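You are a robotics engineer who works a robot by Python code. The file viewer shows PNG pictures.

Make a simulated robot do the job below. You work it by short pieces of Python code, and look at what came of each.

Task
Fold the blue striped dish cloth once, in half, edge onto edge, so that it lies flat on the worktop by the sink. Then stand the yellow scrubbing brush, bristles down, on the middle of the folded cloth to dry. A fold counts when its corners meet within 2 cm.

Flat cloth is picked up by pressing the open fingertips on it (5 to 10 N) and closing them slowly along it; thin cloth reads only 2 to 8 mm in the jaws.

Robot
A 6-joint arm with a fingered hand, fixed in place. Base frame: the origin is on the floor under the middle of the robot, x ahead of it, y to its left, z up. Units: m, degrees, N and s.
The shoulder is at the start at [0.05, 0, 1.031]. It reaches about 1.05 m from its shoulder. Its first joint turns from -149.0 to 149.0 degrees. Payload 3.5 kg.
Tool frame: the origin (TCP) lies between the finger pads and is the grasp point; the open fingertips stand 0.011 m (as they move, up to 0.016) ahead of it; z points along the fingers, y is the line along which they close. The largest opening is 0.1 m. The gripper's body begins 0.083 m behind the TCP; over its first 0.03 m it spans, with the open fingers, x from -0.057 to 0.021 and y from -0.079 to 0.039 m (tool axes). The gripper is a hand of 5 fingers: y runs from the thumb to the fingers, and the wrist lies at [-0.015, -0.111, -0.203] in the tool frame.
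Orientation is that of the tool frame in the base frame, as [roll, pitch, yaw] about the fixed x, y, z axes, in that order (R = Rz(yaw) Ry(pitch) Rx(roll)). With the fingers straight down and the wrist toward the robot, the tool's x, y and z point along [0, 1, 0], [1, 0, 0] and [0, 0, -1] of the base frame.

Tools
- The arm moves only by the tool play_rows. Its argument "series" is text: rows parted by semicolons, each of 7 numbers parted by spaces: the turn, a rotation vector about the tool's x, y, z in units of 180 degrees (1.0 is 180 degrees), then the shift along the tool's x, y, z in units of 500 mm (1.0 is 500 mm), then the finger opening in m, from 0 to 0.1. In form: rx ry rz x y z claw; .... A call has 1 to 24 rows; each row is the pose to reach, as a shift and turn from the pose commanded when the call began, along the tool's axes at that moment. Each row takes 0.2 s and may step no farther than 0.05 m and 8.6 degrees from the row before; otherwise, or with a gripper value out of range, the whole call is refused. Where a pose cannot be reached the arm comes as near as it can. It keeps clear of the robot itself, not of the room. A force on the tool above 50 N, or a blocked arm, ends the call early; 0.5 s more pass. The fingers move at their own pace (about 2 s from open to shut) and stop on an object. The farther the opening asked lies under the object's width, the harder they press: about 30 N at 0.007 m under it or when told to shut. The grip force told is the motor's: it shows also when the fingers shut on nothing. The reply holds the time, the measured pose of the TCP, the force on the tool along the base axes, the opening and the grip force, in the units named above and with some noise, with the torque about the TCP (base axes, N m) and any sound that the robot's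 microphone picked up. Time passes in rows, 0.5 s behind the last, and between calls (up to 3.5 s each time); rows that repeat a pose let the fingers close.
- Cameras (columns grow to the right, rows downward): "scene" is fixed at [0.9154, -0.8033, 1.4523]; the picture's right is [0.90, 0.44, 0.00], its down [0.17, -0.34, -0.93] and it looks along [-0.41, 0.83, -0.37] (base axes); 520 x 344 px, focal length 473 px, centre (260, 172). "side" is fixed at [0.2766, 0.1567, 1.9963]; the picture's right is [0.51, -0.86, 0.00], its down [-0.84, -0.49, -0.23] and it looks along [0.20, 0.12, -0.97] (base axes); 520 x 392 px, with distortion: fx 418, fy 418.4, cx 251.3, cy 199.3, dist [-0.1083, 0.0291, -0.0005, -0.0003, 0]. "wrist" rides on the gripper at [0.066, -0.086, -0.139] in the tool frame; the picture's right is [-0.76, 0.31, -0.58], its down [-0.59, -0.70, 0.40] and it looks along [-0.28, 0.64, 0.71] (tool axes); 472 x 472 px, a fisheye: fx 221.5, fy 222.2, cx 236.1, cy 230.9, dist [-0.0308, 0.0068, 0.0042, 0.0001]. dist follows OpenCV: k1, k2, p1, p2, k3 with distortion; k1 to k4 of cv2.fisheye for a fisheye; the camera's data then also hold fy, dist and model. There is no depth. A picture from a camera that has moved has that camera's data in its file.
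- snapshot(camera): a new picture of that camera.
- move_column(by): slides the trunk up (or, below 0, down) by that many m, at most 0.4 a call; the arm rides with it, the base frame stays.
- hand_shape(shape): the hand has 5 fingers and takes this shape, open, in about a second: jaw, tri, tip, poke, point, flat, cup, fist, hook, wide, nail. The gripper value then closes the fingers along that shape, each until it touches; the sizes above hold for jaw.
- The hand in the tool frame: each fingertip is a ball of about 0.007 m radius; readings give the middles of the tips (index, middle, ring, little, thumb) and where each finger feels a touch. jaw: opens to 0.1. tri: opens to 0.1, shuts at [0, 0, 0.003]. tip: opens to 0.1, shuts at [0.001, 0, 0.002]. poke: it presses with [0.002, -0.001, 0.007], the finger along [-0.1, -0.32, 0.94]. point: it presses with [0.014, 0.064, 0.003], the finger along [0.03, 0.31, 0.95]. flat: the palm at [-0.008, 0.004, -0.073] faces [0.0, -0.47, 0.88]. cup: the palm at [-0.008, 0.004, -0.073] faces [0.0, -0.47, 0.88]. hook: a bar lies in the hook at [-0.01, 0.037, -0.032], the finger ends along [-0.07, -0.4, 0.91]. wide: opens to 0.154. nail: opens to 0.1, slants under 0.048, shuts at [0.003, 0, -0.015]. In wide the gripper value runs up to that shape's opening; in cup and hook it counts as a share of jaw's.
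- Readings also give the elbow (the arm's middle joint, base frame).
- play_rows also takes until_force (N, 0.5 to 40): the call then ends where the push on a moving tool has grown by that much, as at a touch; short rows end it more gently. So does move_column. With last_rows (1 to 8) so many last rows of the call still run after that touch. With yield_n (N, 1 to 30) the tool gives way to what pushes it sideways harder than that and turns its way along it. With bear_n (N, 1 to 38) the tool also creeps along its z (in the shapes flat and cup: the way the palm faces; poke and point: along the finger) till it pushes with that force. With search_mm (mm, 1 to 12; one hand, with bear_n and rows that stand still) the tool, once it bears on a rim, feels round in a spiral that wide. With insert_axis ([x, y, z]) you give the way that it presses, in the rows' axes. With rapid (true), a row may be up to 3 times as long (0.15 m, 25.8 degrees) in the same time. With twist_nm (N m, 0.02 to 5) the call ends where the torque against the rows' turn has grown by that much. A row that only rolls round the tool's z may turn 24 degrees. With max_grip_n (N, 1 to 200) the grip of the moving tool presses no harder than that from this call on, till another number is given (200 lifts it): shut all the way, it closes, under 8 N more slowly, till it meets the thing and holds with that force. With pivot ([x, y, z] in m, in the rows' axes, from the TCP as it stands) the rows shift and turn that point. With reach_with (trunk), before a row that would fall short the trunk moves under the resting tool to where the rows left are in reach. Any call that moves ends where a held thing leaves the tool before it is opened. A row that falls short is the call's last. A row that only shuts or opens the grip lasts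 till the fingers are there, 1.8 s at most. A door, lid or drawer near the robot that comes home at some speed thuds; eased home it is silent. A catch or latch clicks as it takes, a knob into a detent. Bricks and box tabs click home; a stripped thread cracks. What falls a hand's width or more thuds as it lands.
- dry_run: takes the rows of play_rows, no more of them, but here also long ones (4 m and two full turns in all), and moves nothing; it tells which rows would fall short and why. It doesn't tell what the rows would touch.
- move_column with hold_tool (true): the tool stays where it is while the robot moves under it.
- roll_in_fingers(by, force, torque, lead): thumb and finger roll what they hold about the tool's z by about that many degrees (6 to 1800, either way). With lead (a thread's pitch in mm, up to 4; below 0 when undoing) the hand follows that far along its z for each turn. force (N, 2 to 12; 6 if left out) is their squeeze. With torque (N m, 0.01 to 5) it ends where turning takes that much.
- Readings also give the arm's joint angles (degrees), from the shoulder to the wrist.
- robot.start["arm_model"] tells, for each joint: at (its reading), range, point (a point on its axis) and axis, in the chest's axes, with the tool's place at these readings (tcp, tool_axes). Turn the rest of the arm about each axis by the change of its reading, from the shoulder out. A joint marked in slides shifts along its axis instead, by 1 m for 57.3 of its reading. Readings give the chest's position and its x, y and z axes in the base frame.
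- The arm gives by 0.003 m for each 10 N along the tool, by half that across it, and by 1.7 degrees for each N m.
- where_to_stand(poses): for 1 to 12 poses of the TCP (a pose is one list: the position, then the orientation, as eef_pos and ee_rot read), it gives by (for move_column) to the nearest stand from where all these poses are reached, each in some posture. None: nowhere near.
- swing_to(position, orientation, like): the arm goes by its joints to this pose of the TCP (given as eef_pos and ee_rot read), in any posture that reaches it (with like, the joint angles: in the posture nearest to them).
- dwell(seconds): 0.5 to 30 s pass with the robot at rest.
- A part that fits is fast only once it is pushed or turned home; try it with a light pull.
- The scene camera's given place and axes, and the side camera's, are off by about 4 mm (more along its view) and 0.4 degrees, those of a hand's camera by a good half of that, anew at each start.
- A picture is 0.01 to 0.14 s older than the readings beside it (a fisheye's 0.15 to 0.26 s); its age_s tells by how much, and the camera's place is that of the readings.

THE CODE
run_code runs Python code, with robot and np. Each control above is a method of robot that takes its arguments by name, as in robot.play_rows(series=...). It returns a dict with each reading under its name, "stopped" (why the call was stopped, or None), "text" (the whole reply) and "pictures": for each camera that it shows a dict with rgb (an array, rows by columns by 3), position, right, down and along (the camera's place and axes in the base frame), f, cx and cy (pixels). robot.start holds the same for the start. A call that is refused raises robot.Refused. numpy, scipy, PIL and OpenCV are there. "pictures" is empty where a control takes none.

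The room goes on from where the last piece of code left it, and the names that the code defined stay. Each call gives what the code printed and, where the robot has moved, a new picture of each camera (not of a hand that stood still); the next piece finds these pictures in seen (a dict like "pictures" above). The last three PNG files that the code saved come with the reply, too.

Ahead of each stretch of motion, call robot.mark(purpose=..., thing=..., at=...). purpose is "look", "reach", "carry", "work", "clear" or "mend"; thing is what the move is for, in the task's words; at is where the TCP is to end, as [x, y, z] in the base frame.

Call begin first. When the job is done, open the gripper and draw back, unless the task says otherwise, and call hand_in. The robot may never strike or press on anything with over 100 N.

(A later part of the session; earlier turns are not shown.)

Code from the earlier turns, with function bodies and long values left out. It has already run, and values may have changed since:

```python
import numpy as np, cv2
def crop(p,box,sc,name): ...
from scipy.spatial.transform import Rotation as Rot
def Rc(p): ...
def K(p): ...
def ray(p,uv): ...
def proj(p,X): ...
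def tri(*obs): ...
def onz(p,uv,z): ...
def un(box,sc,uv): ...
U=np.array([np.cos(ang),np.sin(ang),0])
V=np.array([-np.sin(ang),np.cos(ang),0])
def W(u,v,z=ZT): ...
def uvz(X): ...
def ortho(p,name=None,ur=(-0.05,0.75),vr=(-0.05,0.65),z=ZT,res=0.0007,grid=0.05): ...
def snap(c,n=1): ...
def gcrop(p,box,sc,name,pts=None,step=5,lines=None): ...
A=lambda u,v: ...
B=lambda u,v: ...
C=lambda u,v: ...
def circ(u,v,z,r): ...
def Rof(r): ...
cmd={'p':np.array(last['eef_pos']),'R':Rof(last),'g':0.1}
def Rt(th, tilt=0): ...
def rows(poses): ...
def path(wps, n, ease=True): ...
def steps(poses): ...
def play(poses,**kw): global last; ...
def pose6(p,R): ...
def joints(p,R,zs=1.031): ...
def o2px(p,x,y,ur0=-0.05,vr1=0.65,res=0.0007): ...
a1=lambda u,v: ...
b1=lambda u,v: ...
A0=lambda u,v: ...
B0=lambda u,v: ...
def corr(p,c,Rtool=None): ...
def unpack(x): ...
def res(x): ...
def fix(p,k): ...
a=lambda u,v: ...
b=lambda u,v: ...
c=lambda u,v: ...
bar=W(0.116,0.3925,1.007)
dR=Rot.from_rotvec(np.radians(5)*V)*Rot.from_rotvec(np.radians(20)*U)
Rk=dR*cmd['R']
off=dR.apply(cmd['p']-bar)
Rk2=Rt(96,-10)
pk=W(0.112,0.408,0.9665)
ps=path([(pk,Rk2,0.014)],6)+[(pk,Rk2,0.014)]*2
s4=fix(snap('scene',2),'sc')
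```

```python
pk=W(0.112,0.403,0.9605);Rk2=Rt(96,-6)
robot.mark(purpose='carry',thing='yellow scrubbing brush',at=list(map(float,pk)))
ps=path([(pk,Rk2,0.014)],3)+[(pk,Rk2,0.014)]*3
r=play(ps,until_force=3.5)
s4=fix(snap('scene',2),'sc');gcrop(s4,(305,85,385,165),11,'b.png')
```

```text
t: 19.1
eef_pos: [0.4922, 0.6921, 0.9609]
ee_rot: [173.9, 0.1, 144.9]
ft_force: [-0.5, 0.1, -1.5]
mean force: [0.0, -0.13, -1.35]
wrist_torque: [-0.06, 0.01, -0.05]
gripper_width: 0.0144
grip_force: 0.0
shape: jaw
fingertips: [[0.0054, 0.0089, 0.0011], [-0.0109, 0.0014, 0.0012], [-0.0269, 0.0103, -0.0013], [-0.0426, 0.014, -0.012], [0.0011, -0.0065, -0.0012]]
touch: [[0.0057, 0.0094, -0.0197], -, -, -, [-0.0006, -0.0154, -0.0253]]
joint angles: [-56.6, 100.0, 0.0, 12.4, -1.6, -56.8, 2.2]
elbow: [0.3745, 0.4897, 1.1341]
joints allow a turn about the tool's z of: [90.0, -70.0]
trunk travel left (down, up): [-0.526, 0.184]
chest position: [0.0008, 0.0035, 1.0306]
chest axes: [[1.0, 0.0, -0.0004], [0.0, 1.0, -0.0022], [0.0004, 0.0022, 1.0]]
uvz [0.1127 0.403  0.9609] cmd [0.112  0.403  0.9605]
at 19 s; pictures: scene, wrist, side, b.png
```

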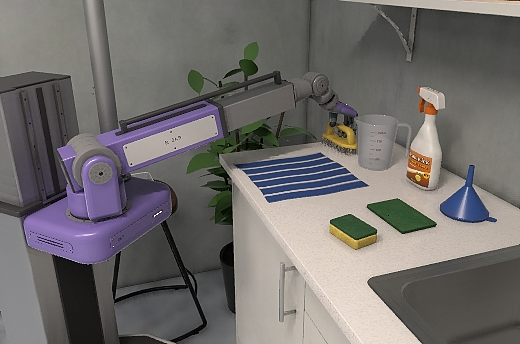

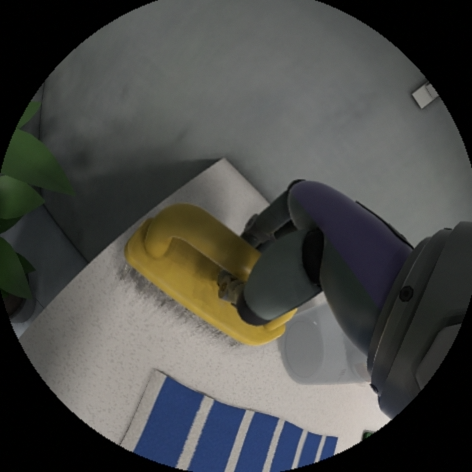

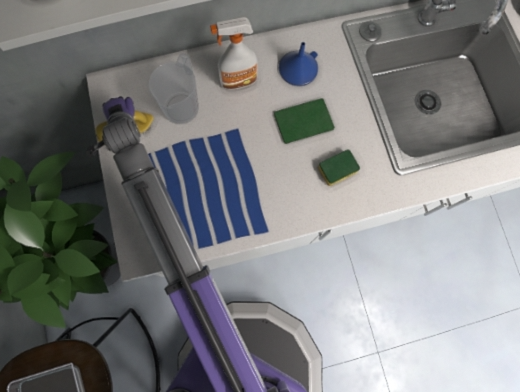

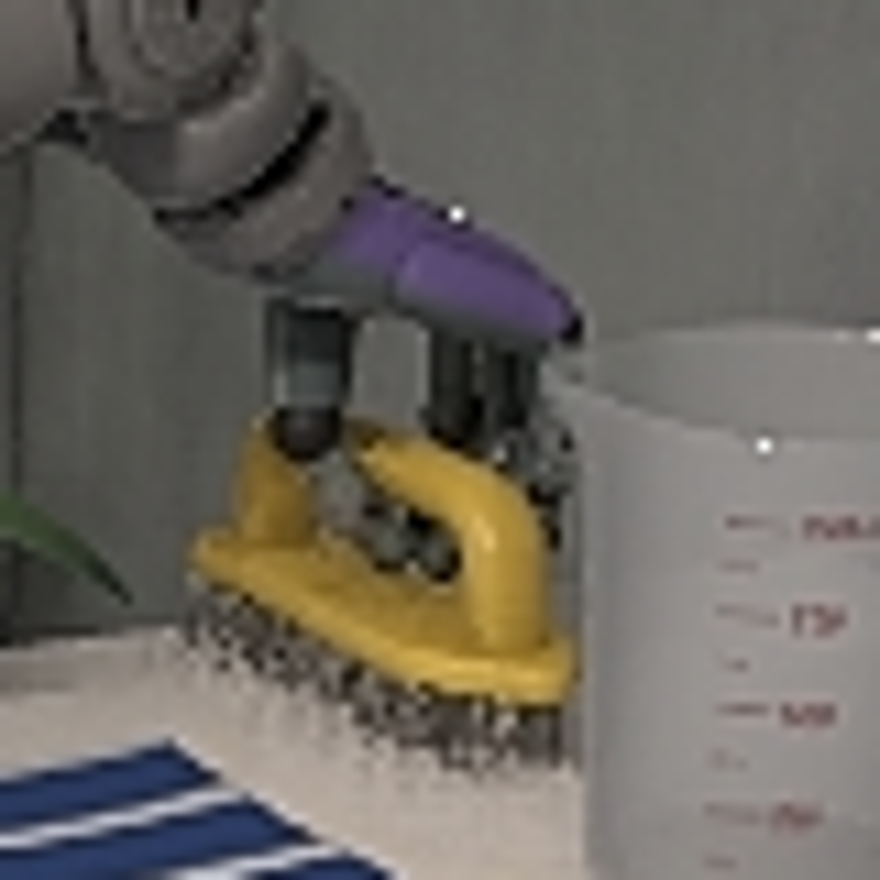

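```python
w4=fix(seen['wrist'],'w');d4=fix(snap('side',2),'sd')
for n,o in [('nose',[(s4,b(555,678)),(d4,(152.3,117.5))]),('rearcorner',[(s4,b(197,553)),(w4,(127.5,253))]),('rearfoot',[(s4,b(278,535)),(w4,(155,245))])]:
    X,e=tri(*o);print(n,uvz(X),e)
gcrop(w4,(110,190,310,370),5,'a.png')
ortho(w4,'b.png',ur=(0.0,0.5),vr=(0.15,0.55),z=0.912,res=0.0005)
ortho(d4,'c.png',ur=(0.0,0.5),vr=(-0.03,0.5),z=0.912,res=0.0005)
```

```text
nose [0.198  0.3988 0.9464] [0.0013, 0.0013]
rearcorner [0.0437 0.3686 0.9437] [0.0001, 0.0001]
rearfoot [0.0561 0.3882 0.9497] [0.0021, 0.0021]
at 19 s; pictures: a.png, b.png, c.png
```

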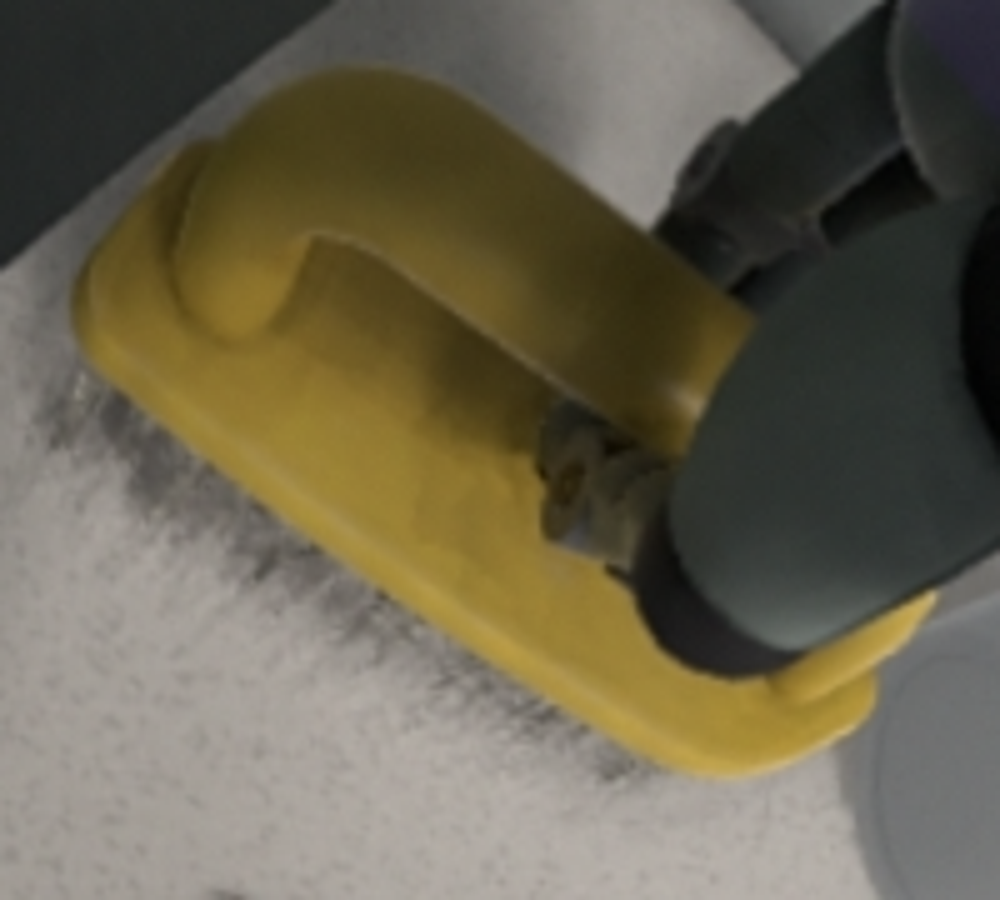

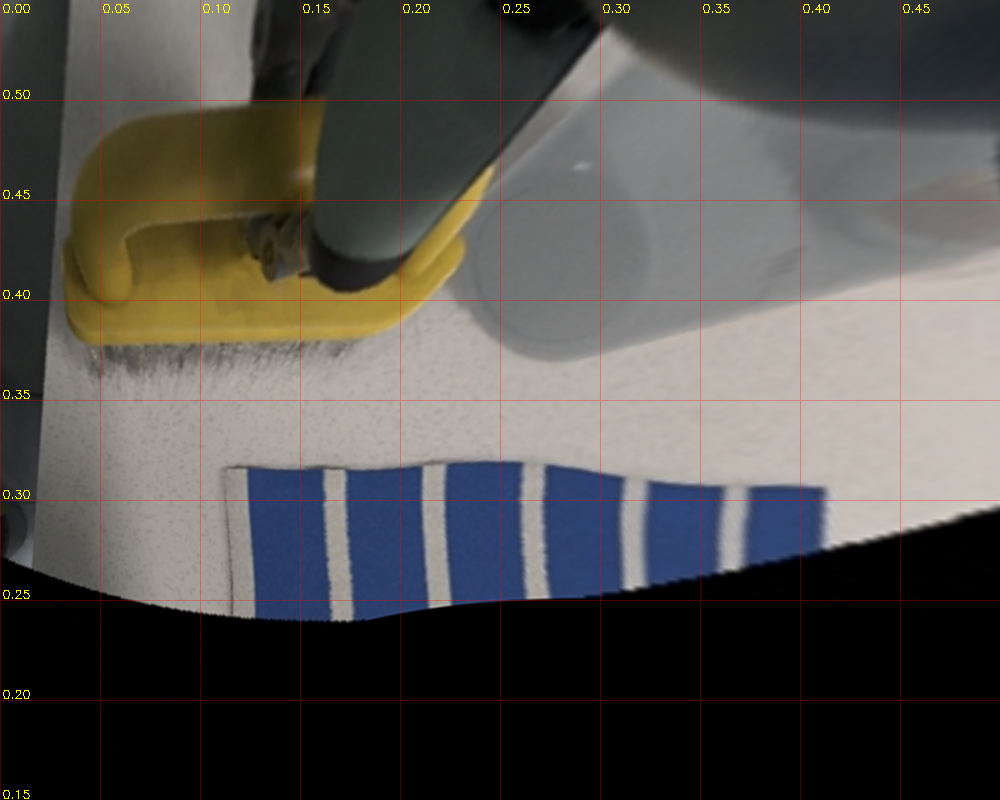

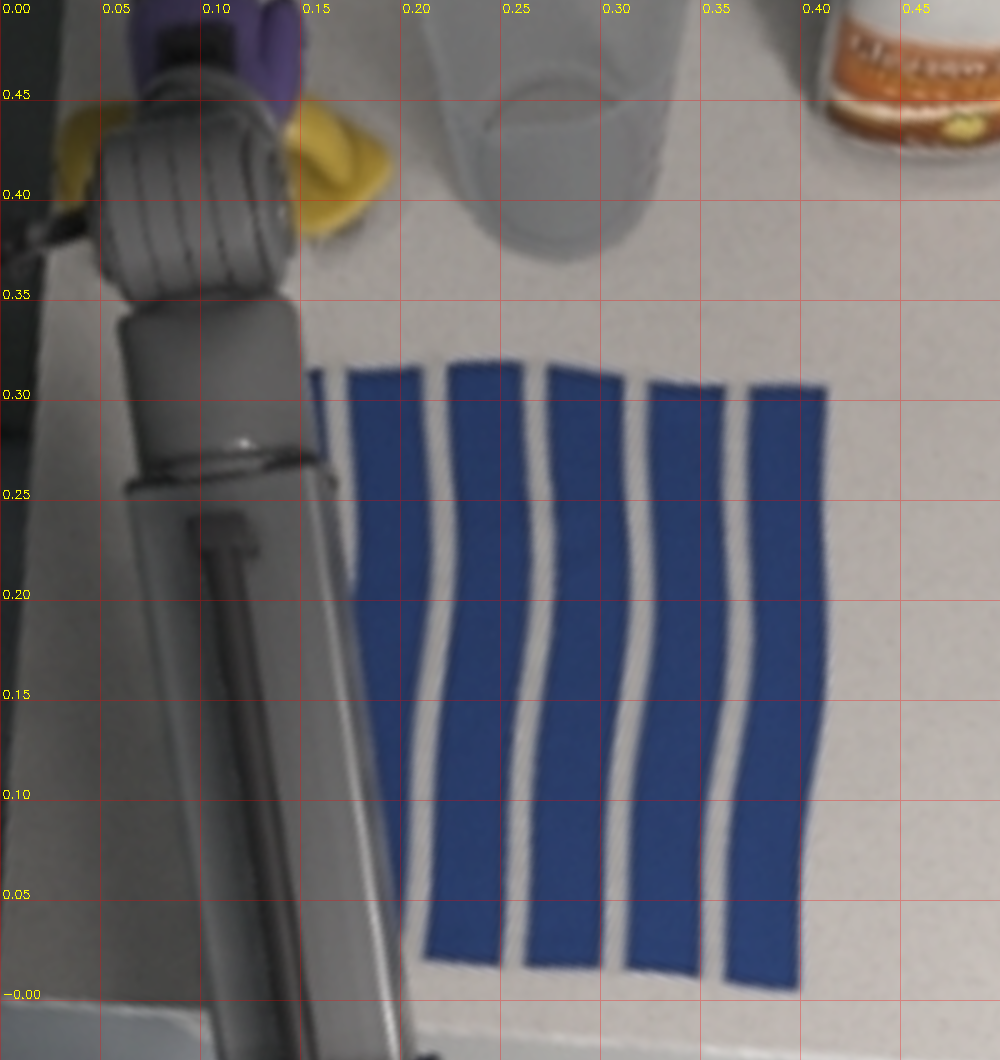

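```python
robot.mark(purpose='clear',thing='yellow scrubbing brush',at=list(map(float,W(0.112,0.392,1.02))))
ps=[(W(0.112,0.401,0.9605),Rt(96,-5),0.024),(W(0.112,0.399,0.961),Rt(96,-3),0.034),(W(0.112,0.397,0.962),Rt(96,-1),0.045),(W(0.112,0.396,0.965),Rt(96),0.056),(W(0.112,0.395,0.975),Rt(96),0.06),(W(0.112,0.395,0.992),Rt(96),0.06),(W(0.112,0.394,1.010),Rt(96),0.06),(W(0.112,0.390,1.028),Rt(95),0.06)]
r=play(ps)
Rc0=Rt(-2)
ps=path([(W(0.118,0.32,1.035),Rt(68),0.055),(W(0.135,0.21,0.99),Rt(20),0.048),(W(0.146,0.166,0.945),Rc0,0.045)],17);print(steps(ps),max(joints(p,R)['j5'] for p,R,g in ps))
robot.mark(purpose='reach',thing='blue striped dish cloth',at=list(map(float,W(0.146,0.166,0.922))))
r=play(ps)
w5=fix(seen['wrist'],'w');d5=fix(seen['side'],'sd')
ortho(w5,'b.png',ur=(0.0,0.5),vr=(-0.03,0.45),z=0.912,res=0.0005)
ortho(d5,'c.png',ur=(0.0,0.5),vr=(-0.03,0.5),z=0.912,res=0.0005)
```

```text
t: 21.3
eef_pos: [0.4835, 0.6845, 1.0271]
ee_rot: [-179.9, 0.1, 144.0]
ft_force: [0.4, -0.7, 0.5]
wrist_torque: [0.03, -0.02, 0.03]
gripper_width: 0.0613
grip_force: 0.0
shape: jaw
fingertips: [[0.0051, 0.0368, 0.004], [-0.0117, 0.0365, 0.0037], [-0.0284, 0.0365, 0.0005], [-0.0425, 0.0385, -0.0137], [0.0002, -0.0384, 0.0019]]
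joint angles: [-56.9, 106.1, 0.0, 14.0, -1.9, -69.1, 2.9]
elbow: [0.3774, 0.5004, 1.2008]
joints allow a turn about the tool's z of: [80.0, -60.0]
trunk travel left (down, up): [-0.526, 0.184]
chest position: [0.0007, 0.0034, 1.0306]
chest axes: [[1.0, 0.0, -0.0003], [0.0, 1.0, -0.0022], [0.0003, 0.0022, 1.0]]
uvz [0.1112 0.3916 1.0271] cmd [0.112 0.39  1.028]
(np.float64(0.01930585601364479), np.float64(7.55387746794219)) 111.7
t: 25.9
eef_pos: [0.363, 0.4906, 0.9435]
ee_rot: [-180.0, 0.0, 46.9]
ft_force: [-1.0, 1.1, -0.5]
wrist_torque: [0.02, -0.06, 0.01]
gripper_width: 0.0456
grip_force: 0.1
shape: jaw
fingertips: [[0.006, 0.0292, 0.0037], [-0.0119, 0.0289, 0.0039], [-0.0277, 0.0306, 0.0007], [-0.0417, 0.032, -0.0125], [-0.0003, -0.0312, 0.0023]]
joint angles: [-68.3, 101.0, 0.0, 7.2, -37.0, -111.4, 100.6]
elbow: [0.2342, 0.4597, 1.1274]
joints allow a turn about the tool's z of: [0.0, -160.0]
trunk travel left (down, up): [-0.526, 0.184]
chest position: [0.0004, 0.0032, 1.0307]
chest axes: [[1.0, 0.0, 0.0], [0.0, 1.0, -0.002], [0.0, 0.002, 1.0]]
uvz [0.1474 0.1662 0.9435] cmd [0.146 0.166 0.945]
at 26 s; pictures: scene, wrist, side, b.png, c.png
```

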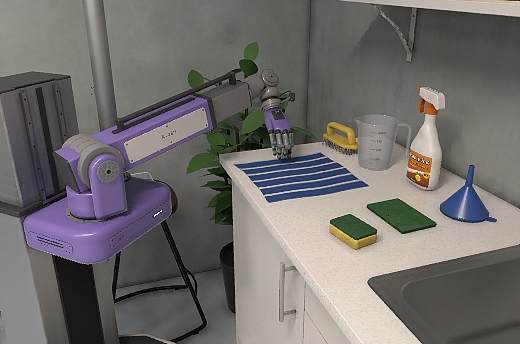

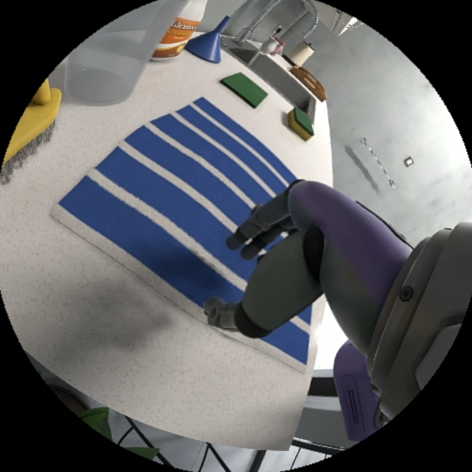

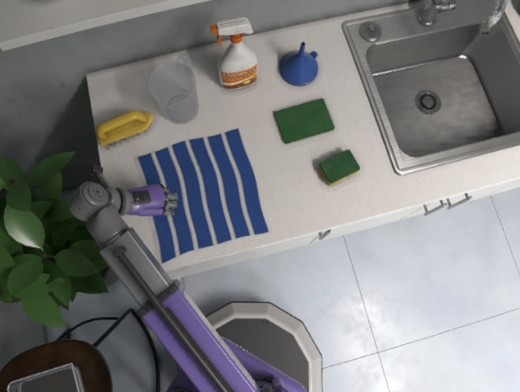

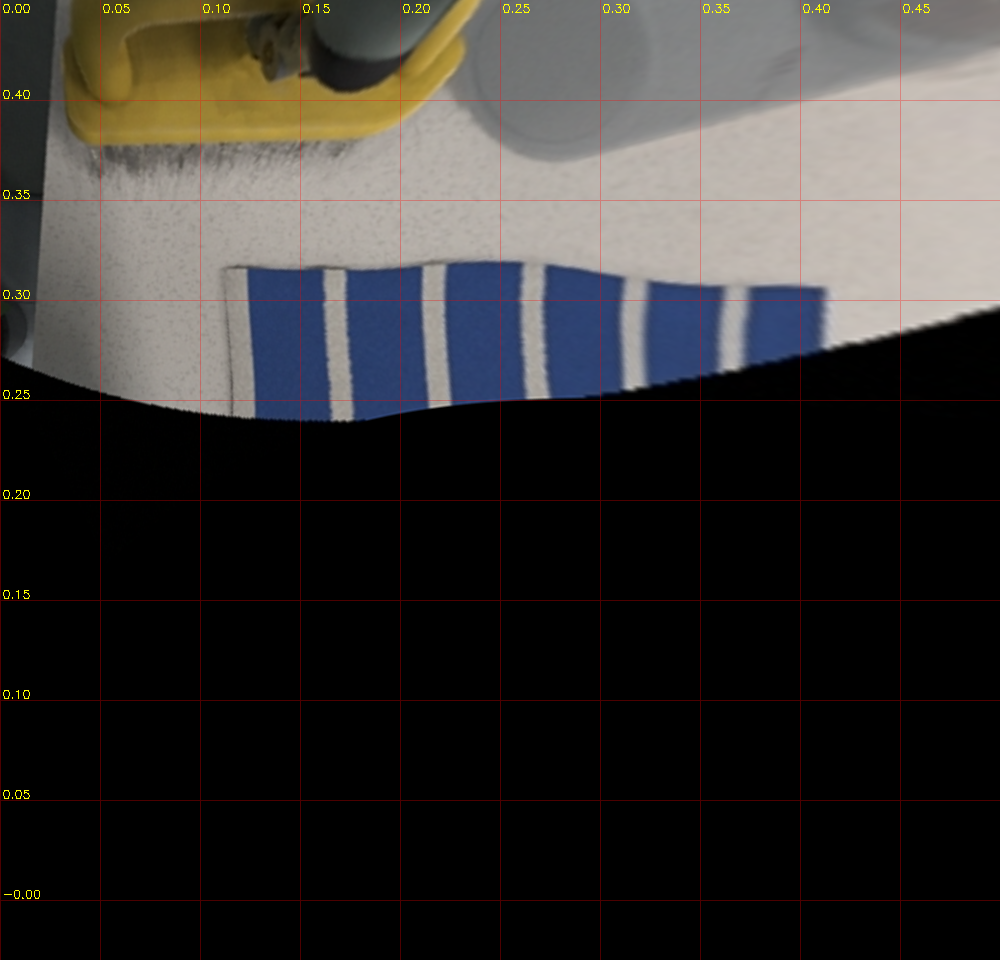

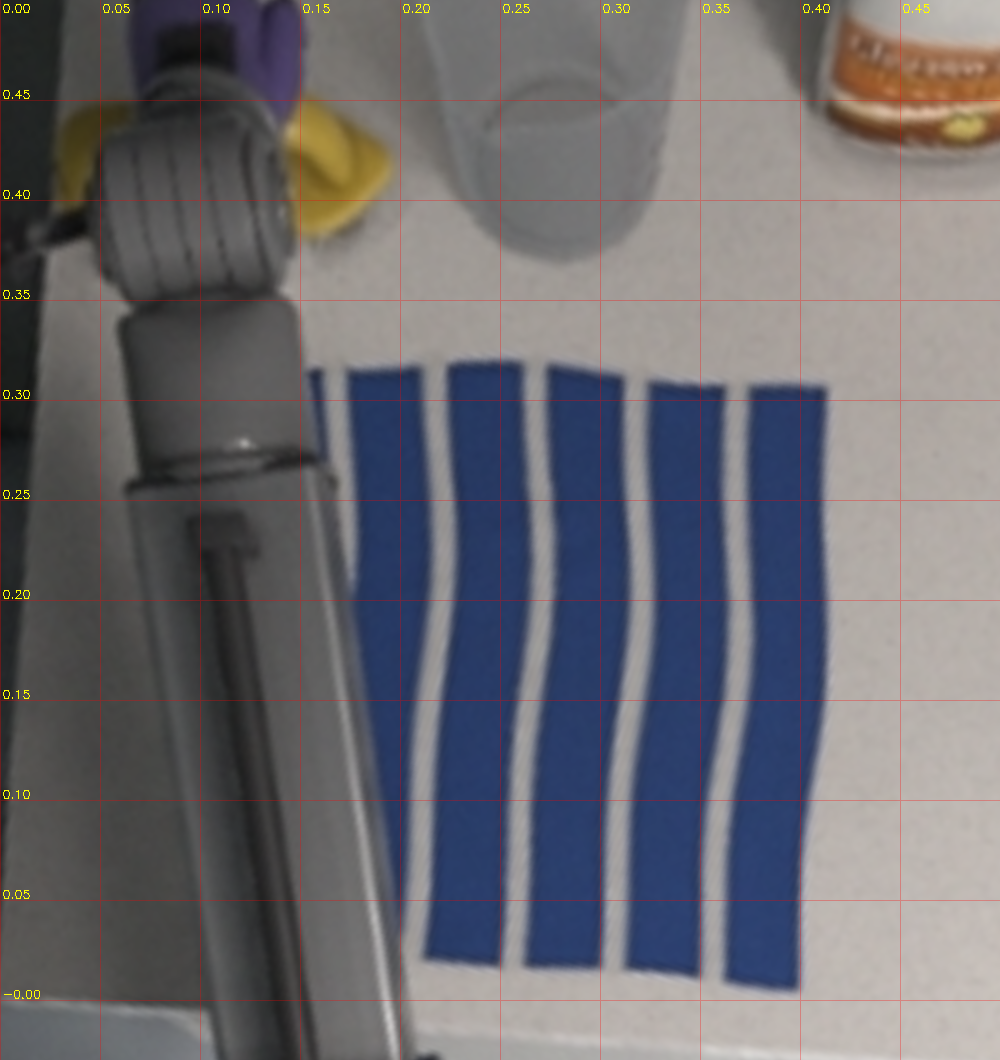

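```python
w5=fix(seen['wrist'],'w');d5=fix(seen['side'],'sd')
ortho(w5,'b.png',ur=(0.0,0.5),vr=(-0.03,0.45),z=0.912,res=0.0005)
ortho(d5,'c.png',ur=(0.0,0.5),vr=(-0.03,0.5),z=0.912,res=0.0005)
gcrop(w5,(40,80,340,390),3,'a.png')
```

```text
at 26 s; pictures: b.png, c.png, a.png
```

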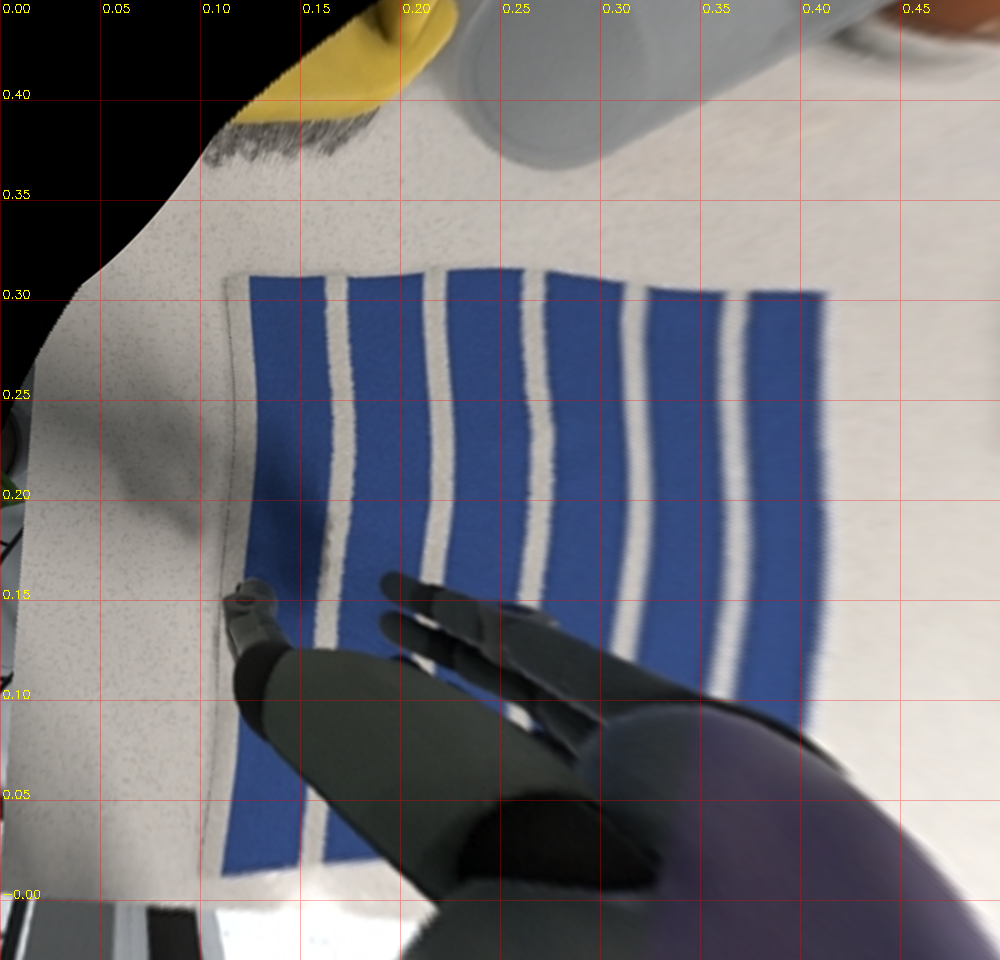

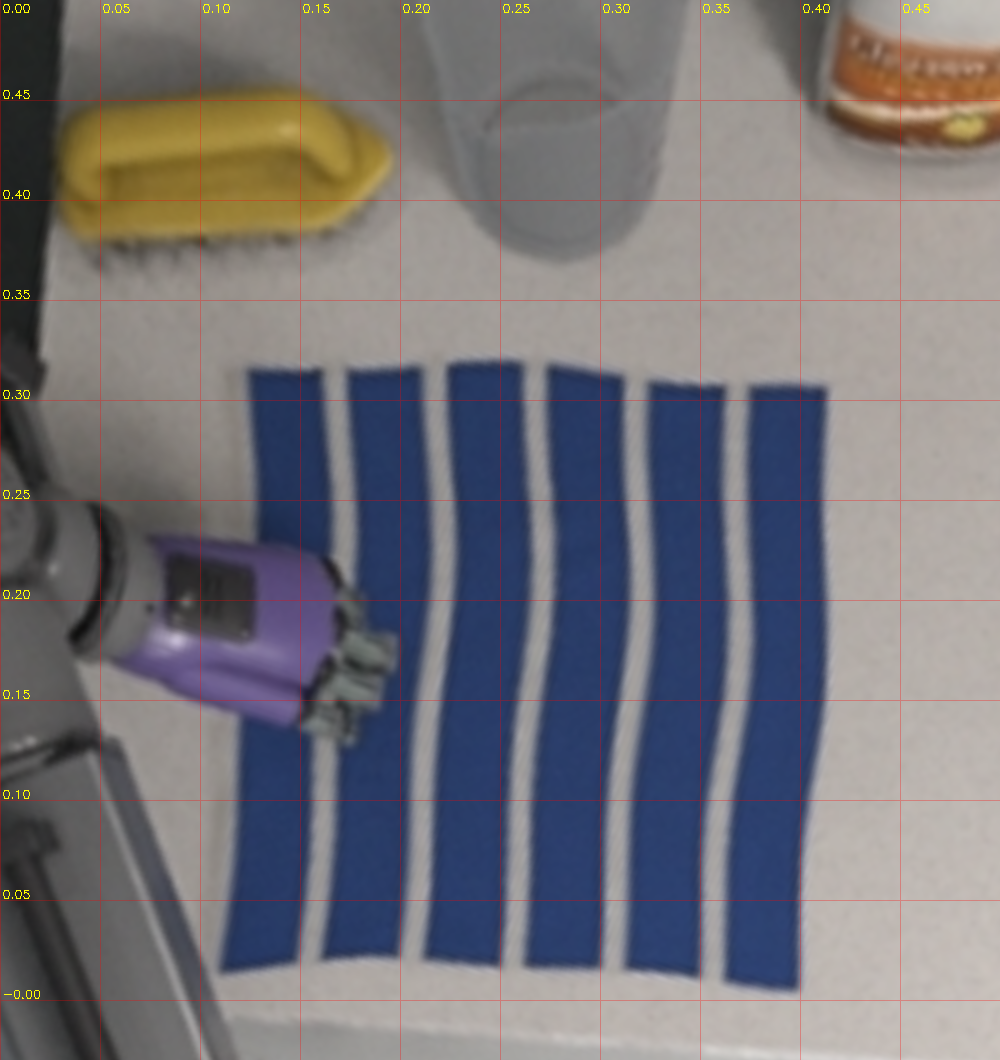

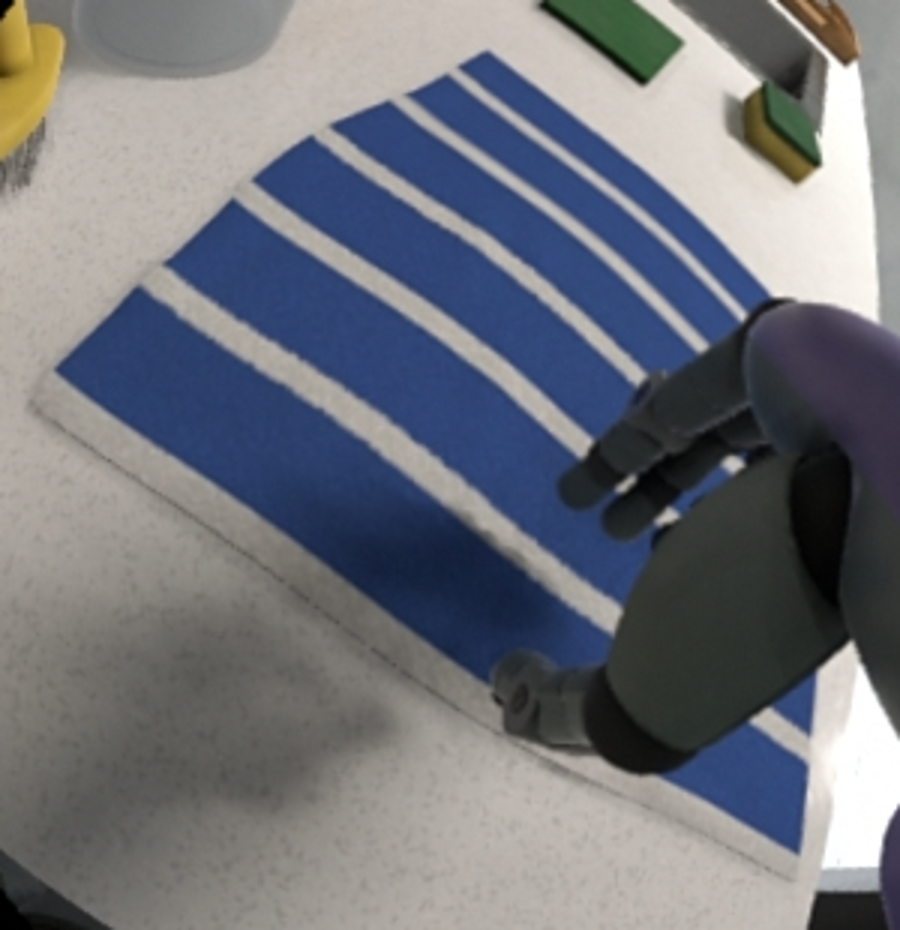

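```python
pg=W(0.147,0.166,0.915)
robot.mark(purpose='reach',thing='blue striped dish cloth',at=list(map(float,W(0.147,0.166,0.921))))
ps=path([(pg,Rc0,0.045)],8,ease=False)
r=play(ps,until_force=4)
```

```text
t: 28.1
eef_pos: [0.3635, 0.4901, 0.9224]
ee_rot: [-179.9, 0.0, 46.9]
ft_force: [0.0, 1.2, 1.5]
wrist_torque: [0.05, 0.07, 0.02]
gripper_width: 0.0456
grip_force: 0.0
shape: jaw
fingertips: [[0.006, 0.0292, 0.0037], [-0.0118, 0.0305, 0.0032], [-0.0277, 0.0306, 0.0007], [-0.0417, 0.032, -0.0125], [-0.0003, -0.0312, 0.0023]]
joint angles: [-68.1, 99.2, 0.0, 7.0, -36.5, -109.7, 101.7]
elbow: [0.2349, 0.4615, 1.1119]
joints allow a turn about the tool's z of: [10.0, -70.0]
trunk travel left (down, up): [-0.526, 0.184]
chest position: [0.0003, 0.0031, 1.0306]
chest axes: [[1.0, 0.0, 0.0001], [0.0, 1.0, -0.0018], [-0.0001, 0.0018, 1.0]]
stopped in row 8: the force on the tool changed by as much as was asked; the commanded pose now lies on the row's line, as far along as the tool got
uvz [0.1481 0.1661 0.9224] cmd [0.1481 0.1661 0.9224]
at 28 s; pictures: scene, wrist, side
```

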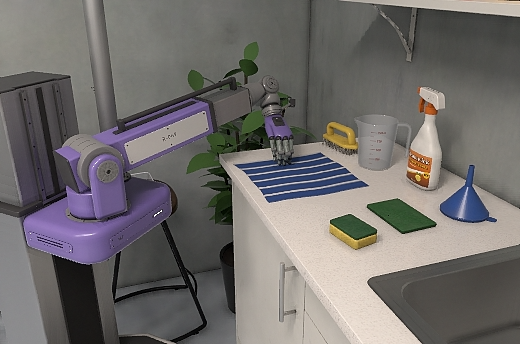

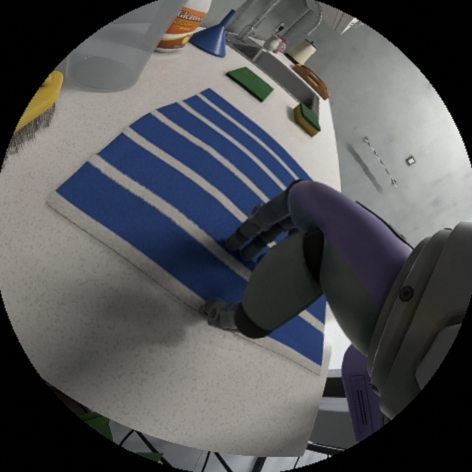

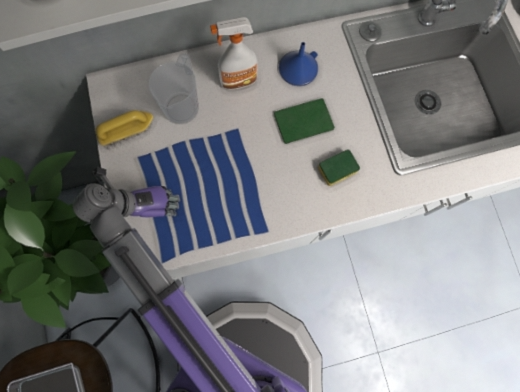

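```python
p0=cmd['p'].copy();Rp=Rt(-2,-1.2);ey=Rc0.apply([0,1,0])
robot.mark(purpose='work',thing='blue striped dish cloth',at=list(map(float,p0+ey*0.018)))
ps=[(p0,Rp,0.045)]*5+[(p0+ey*0.018*i/11,Rp,0.045*(1-i/11)) for i in range(1,12)]+[(p0+ey*0.018,Rp,0.0)]*4
r=play(ps,bear_n=7,max_grip_n=20)
w6=fix(snap('wrist'),'w');gcrop(w6,(130,180,330,380),5,'a.png')
gcrop(fix(snap('scene',2),'sc'),(225,110,375,210),7,'b.png')
```

```text
t: 32.6
eef_pos: [0.3764, 0.478, 0.9238]
ee_rot: [178.7, 0.0, 47.2]
ft_force: [1.0, -0.9, 5.4]
mean force: [-0.36, 0.48, 7.12]
wrist_torque: [0.0, 0.0, -0.01]
gripper_width: 0.0
grip_force: 0.1
shape: jaw
fingertips: [[0.0059, 0.0062, 0.0017], [-0.0108, 0.0022, 0.0041], [-0.0264, 0.0002, 0.0], [-0.0435, 0.0059, -0.0117], [-0.0001, -0.0104, 0.003]]
joint angles: [-66.9, 99.0, 0.0, 6.8, -38.1, -109.1, 100.2]
elbow: [0.2411, 0.4532, 1.108]
joints allow a turn about the tool's z of: [10.0, -70.0]
trunk travel left (down, up): [-0.526, 0.184]
chest position: [0.0002, 0.0029, 1.0306]
chest axes: [[1.0, -0.0001, 0.0002], [0.0001, 1.0, -0.0016], [-0.0002, 0.0016, 1.0]]
uvz [0.1658 0.1655 0.9238] cmd [0.1658 0.1655 0.9238]
at 33 s; pictures: scene, wrist, side, a.png, b.png
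```

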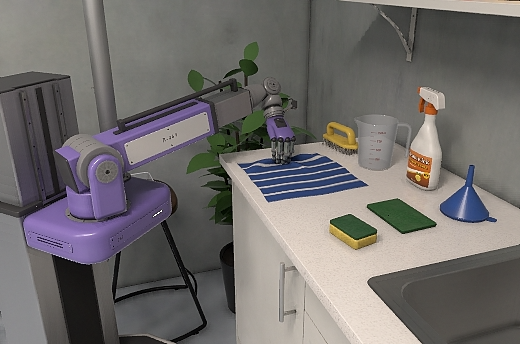

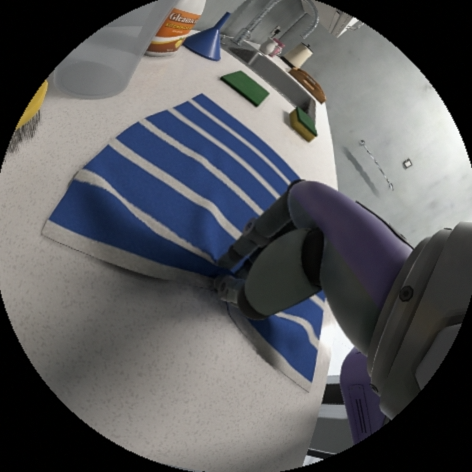

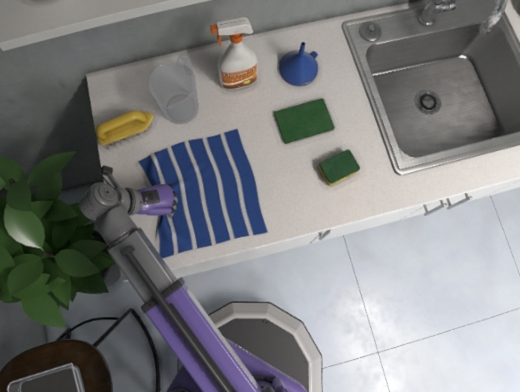

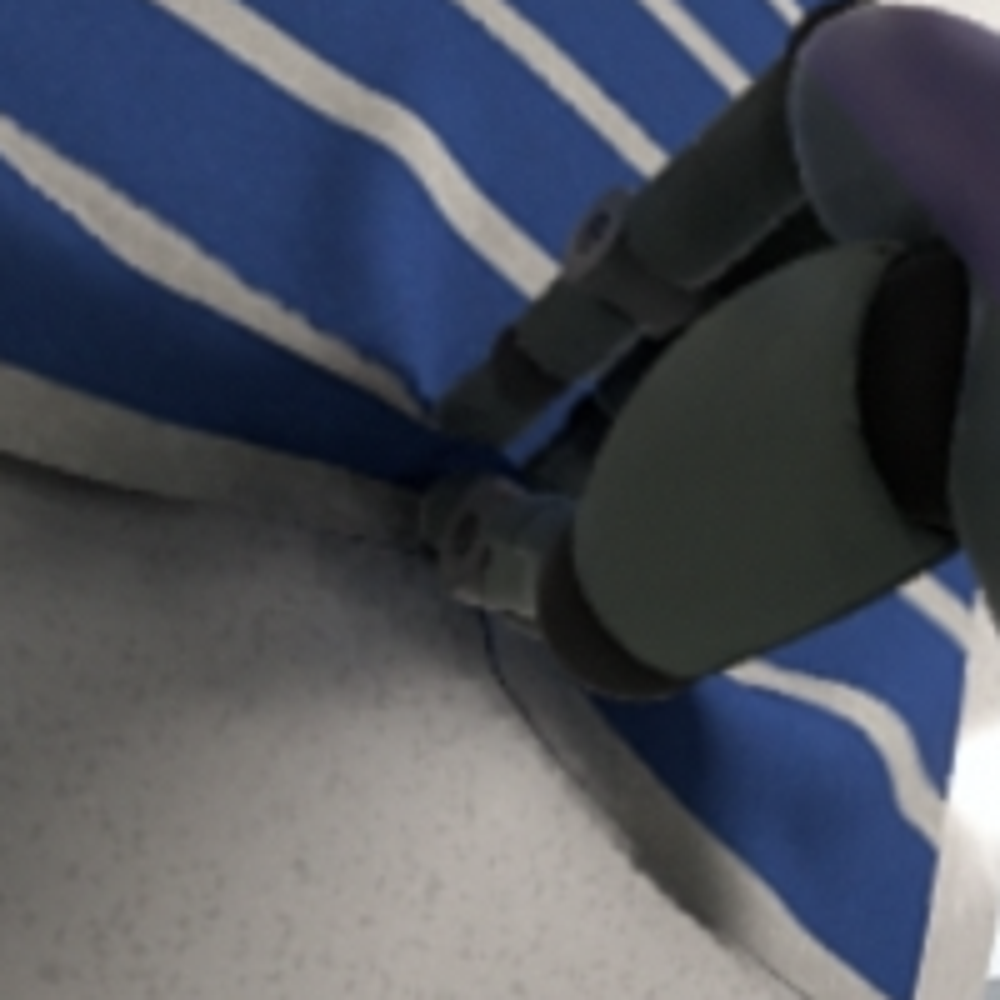

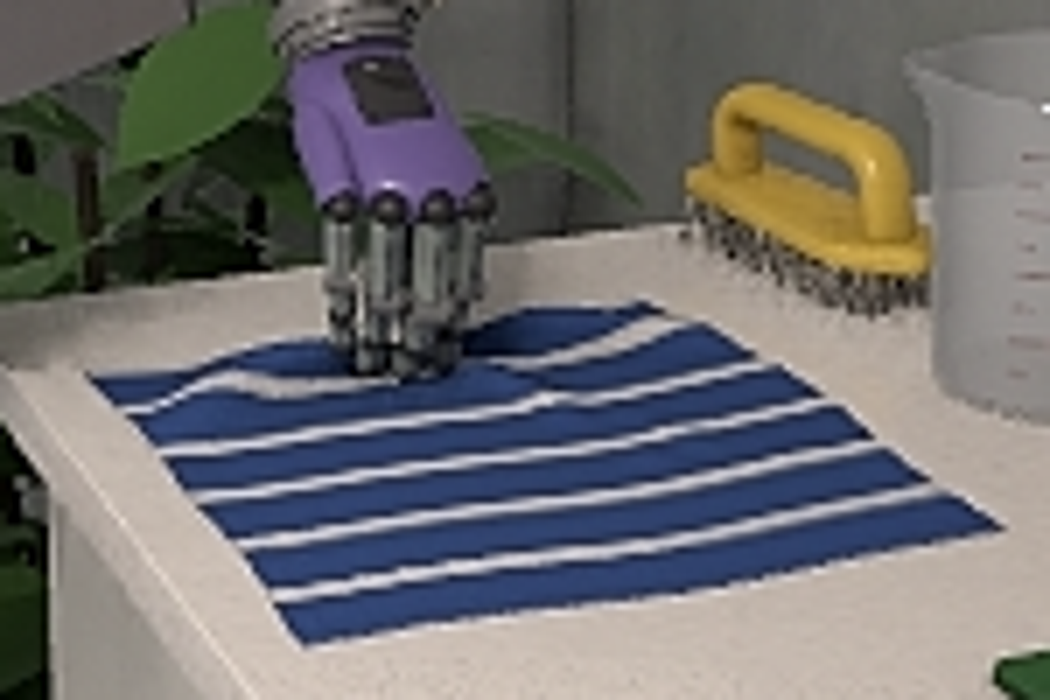

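```python
robot.mark(purpose='work',thing='blue striped dish cloth',at=list(map(float,W(0.39,0.157,0.94))))
ps=path([(W(0.170,0.1655,0.95),Rt(-2,3),0),(W(0.205,0.164,1.0),Rt(-2,15),0)],10);print(steps(ps),max(joints(p,R)['j5'] for p,R,g in ps))
r=play(ps)
def views(boxw=(30,60,360,420),boxs=(215,80,395,215)):
    global wv,sv,dv
    wv=fix(snap('wrist'),'w');sv=fix(snap('scene',2),'sc');dv=fix(snap('side',2),'sd')
    gcrop(wv,boxw,3,'a.png');gcrop(sv,boxs,6,'b.png');ortho(dv,'c.png',ur=(0.0,0.55),vr=(-0.05,0.45),z=0.914,res=0.00055)
views()
```

```text
(np.float64(0.011369202848815332), np.float64(2.188126485277854)) 111.4
t: 35.3
eef_pos: [0.4049, 0.4509, 0.9981]
ee_rot: [-165.0, 0.0, 47.0]
ft_force: [1.2, 0.0, -0.8]
wrist_torque: [-0.01, 0.0, 0.01]
gripper_width: 0.0
grip_force: 19.9
shape: jaw
fingertips: [[0.0078, 0.0022, 0.0008], [-0.0132, 0.001, 0.006], [-0.0264, 0.0002, 0.0], [-0.0427, 0.0021, -0.0135], [-0.0007, -0.0057, 0.0032]]
joint angles: [-57.3, 108.8, 0.0, 6.6, -23.2, -111.1, 92.2]
elbow: [0.305, 0.394, 1.1893]
joints allow a turn about the tool's z of: [0.0, -150.0]
trunk travel left (down, up): [-0.526, 0.184]
chest position: [0.0005, 0.0031, 1.0307]
chest axes: [[1.0, 0.0, -0.0001], [0.0, 1.0, -0.0018], [0.0001, 0.0018, 1.0]]
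uvz [0.2051 0.1637 0.9981] cmd [0.205 0.164 1.   ]
at 36 s; pictures: scene, wrist, side, a.png, b.png, c.png
```

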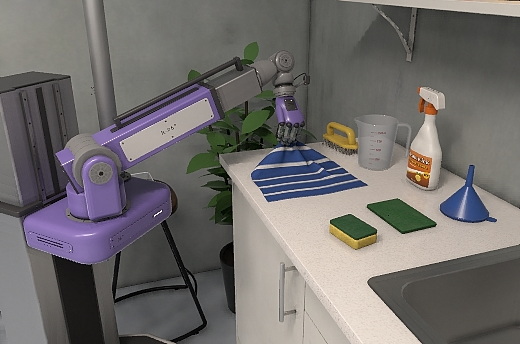

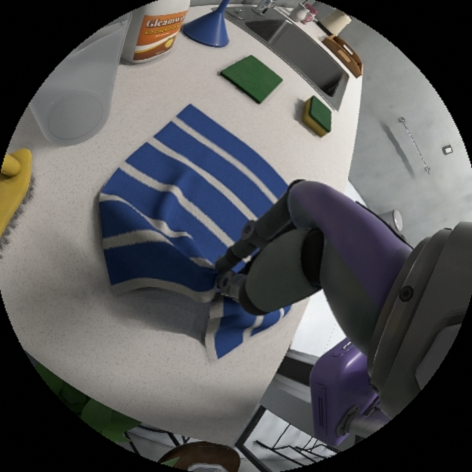

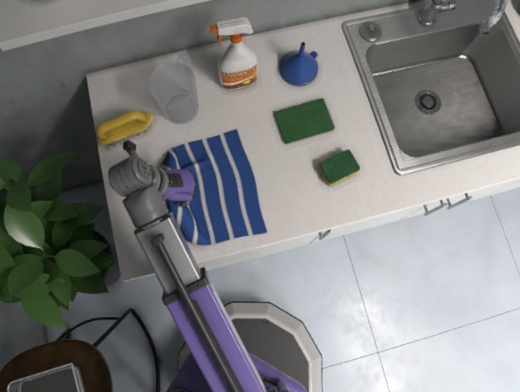

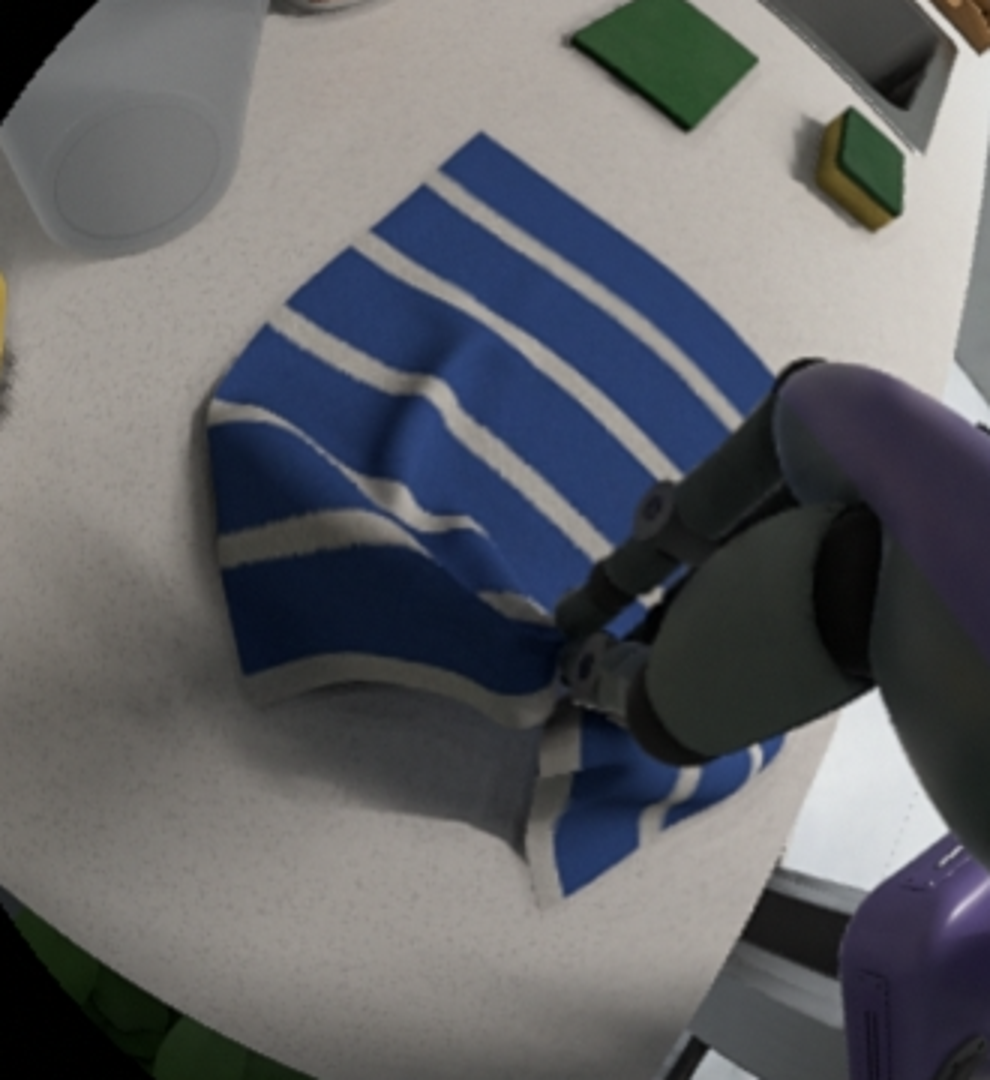

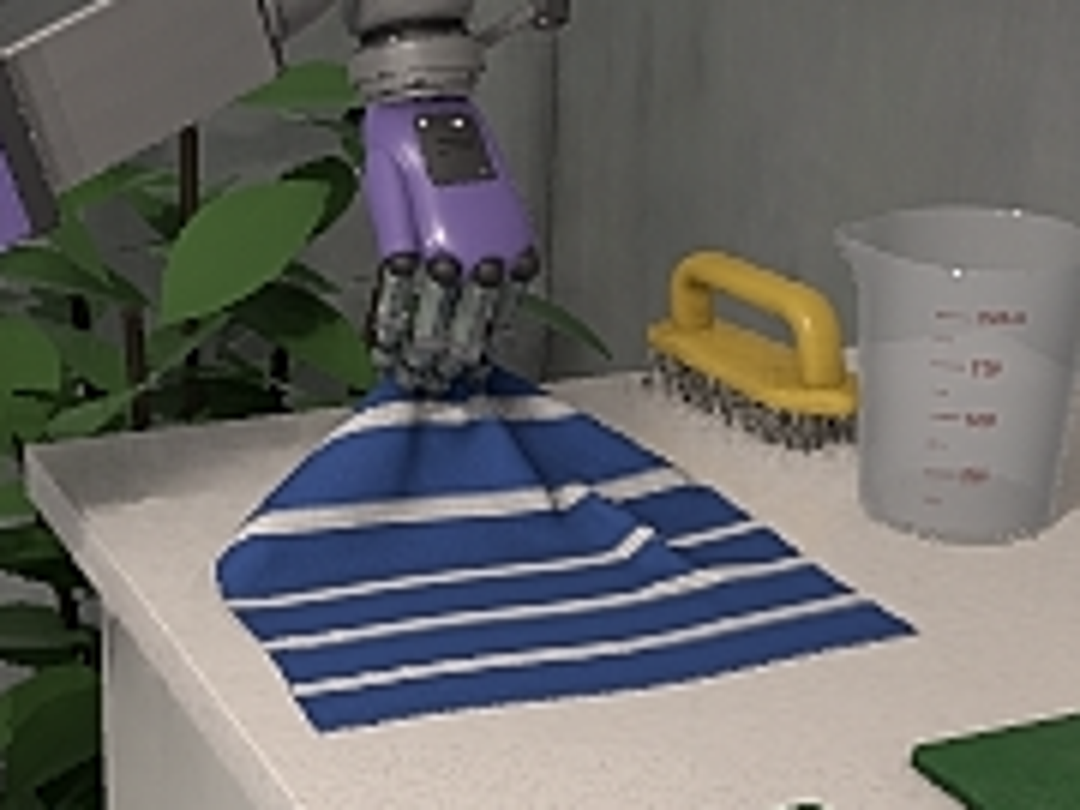

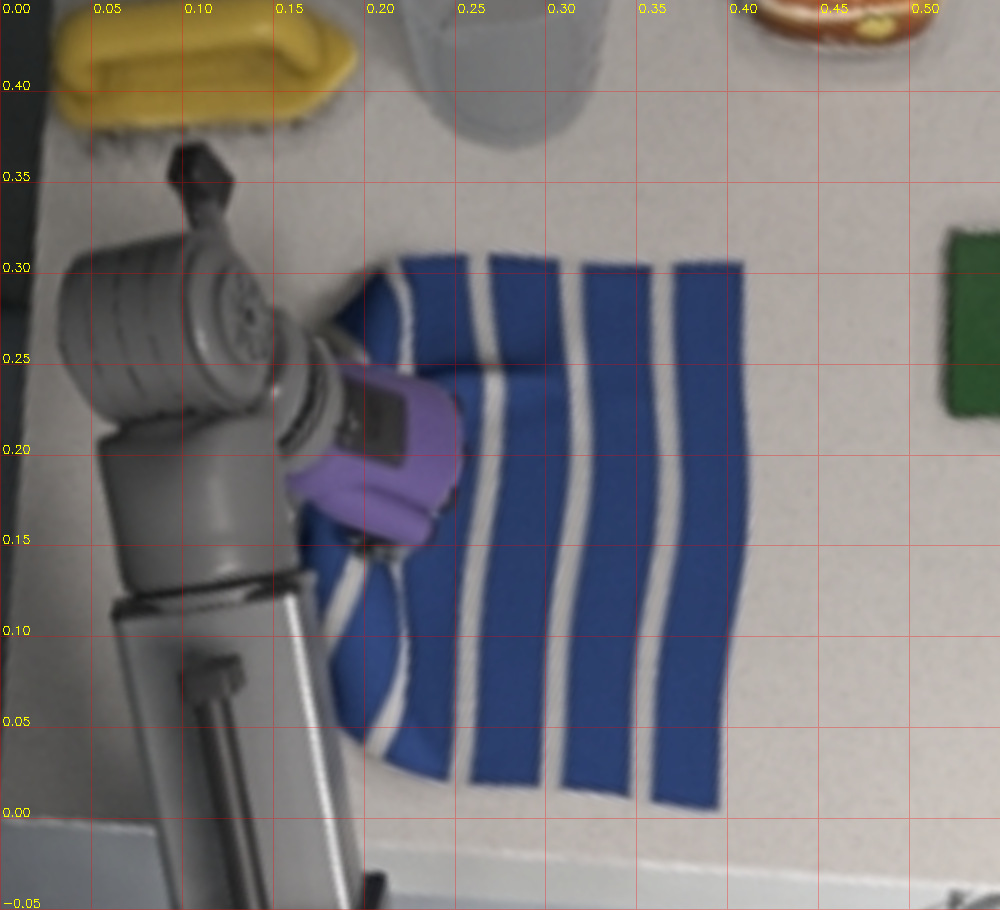

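```python
ps=path([(W(0.265,0.162,1.025),Rt(-2,32),0),(W(0.33,0.160,0.992),Rt(-2,48),0)],11);print(steps(ps),max(joints(p,R)['j5'] for p,R,g in ps),joints(*ps[-1][:2]))
r=play(ps)
views()
```

```text
(np.float64(0.015258228122392494), np.float64(3.9834602313654304)) 111.7 {'L': np.float64(0.605), 'el': np.float64(17.3), 'j5': np.float64(109.8)}
t: 38.8
eef_pos: [0.4976, 0.3664, 0.9884]
ee_rot: [-132.3, -0.1, 46.9]
ft_force: [-0.5, -0.3, 0.0]
wrist_torque: [-0.01, -0.02, 0.01]
gripper_width: 0.0
grip_force: 20.7
shape: jaw
fingertips: [[0.0078, 0.0022, 0.0008], [-0.0132, 0.001, 0.006], [-0.0264, 0.0002, 0.0], [-0.0427, 0.0021, -0.0135], [-0.0007, -0.0057, 0.0032]]
joint angles: [-31.6, 107.2, 0.0, 7.1, 11.0, -109.6, 78.1]
elbow: [0.4631, 0.2509, 1.1805]
joints allow a turn about the tool's z of: [10.0, -130.0]
trunk travel left (down, up): [-0.526, 0.184]
chest position: [0.001, 0.0027, 1.0307]
chest axes: [[1.0, 0.0, -0.0005], [0.0, 1.0, -0.0014], [0.0005, 0.0014, 1.0]]
uvz [0.3305 0.1608 0.9884] cmd [0.33  0.16  0.992]
at 39 s; pictures: scene, wrist, side, a.png, b.png, c.png
```

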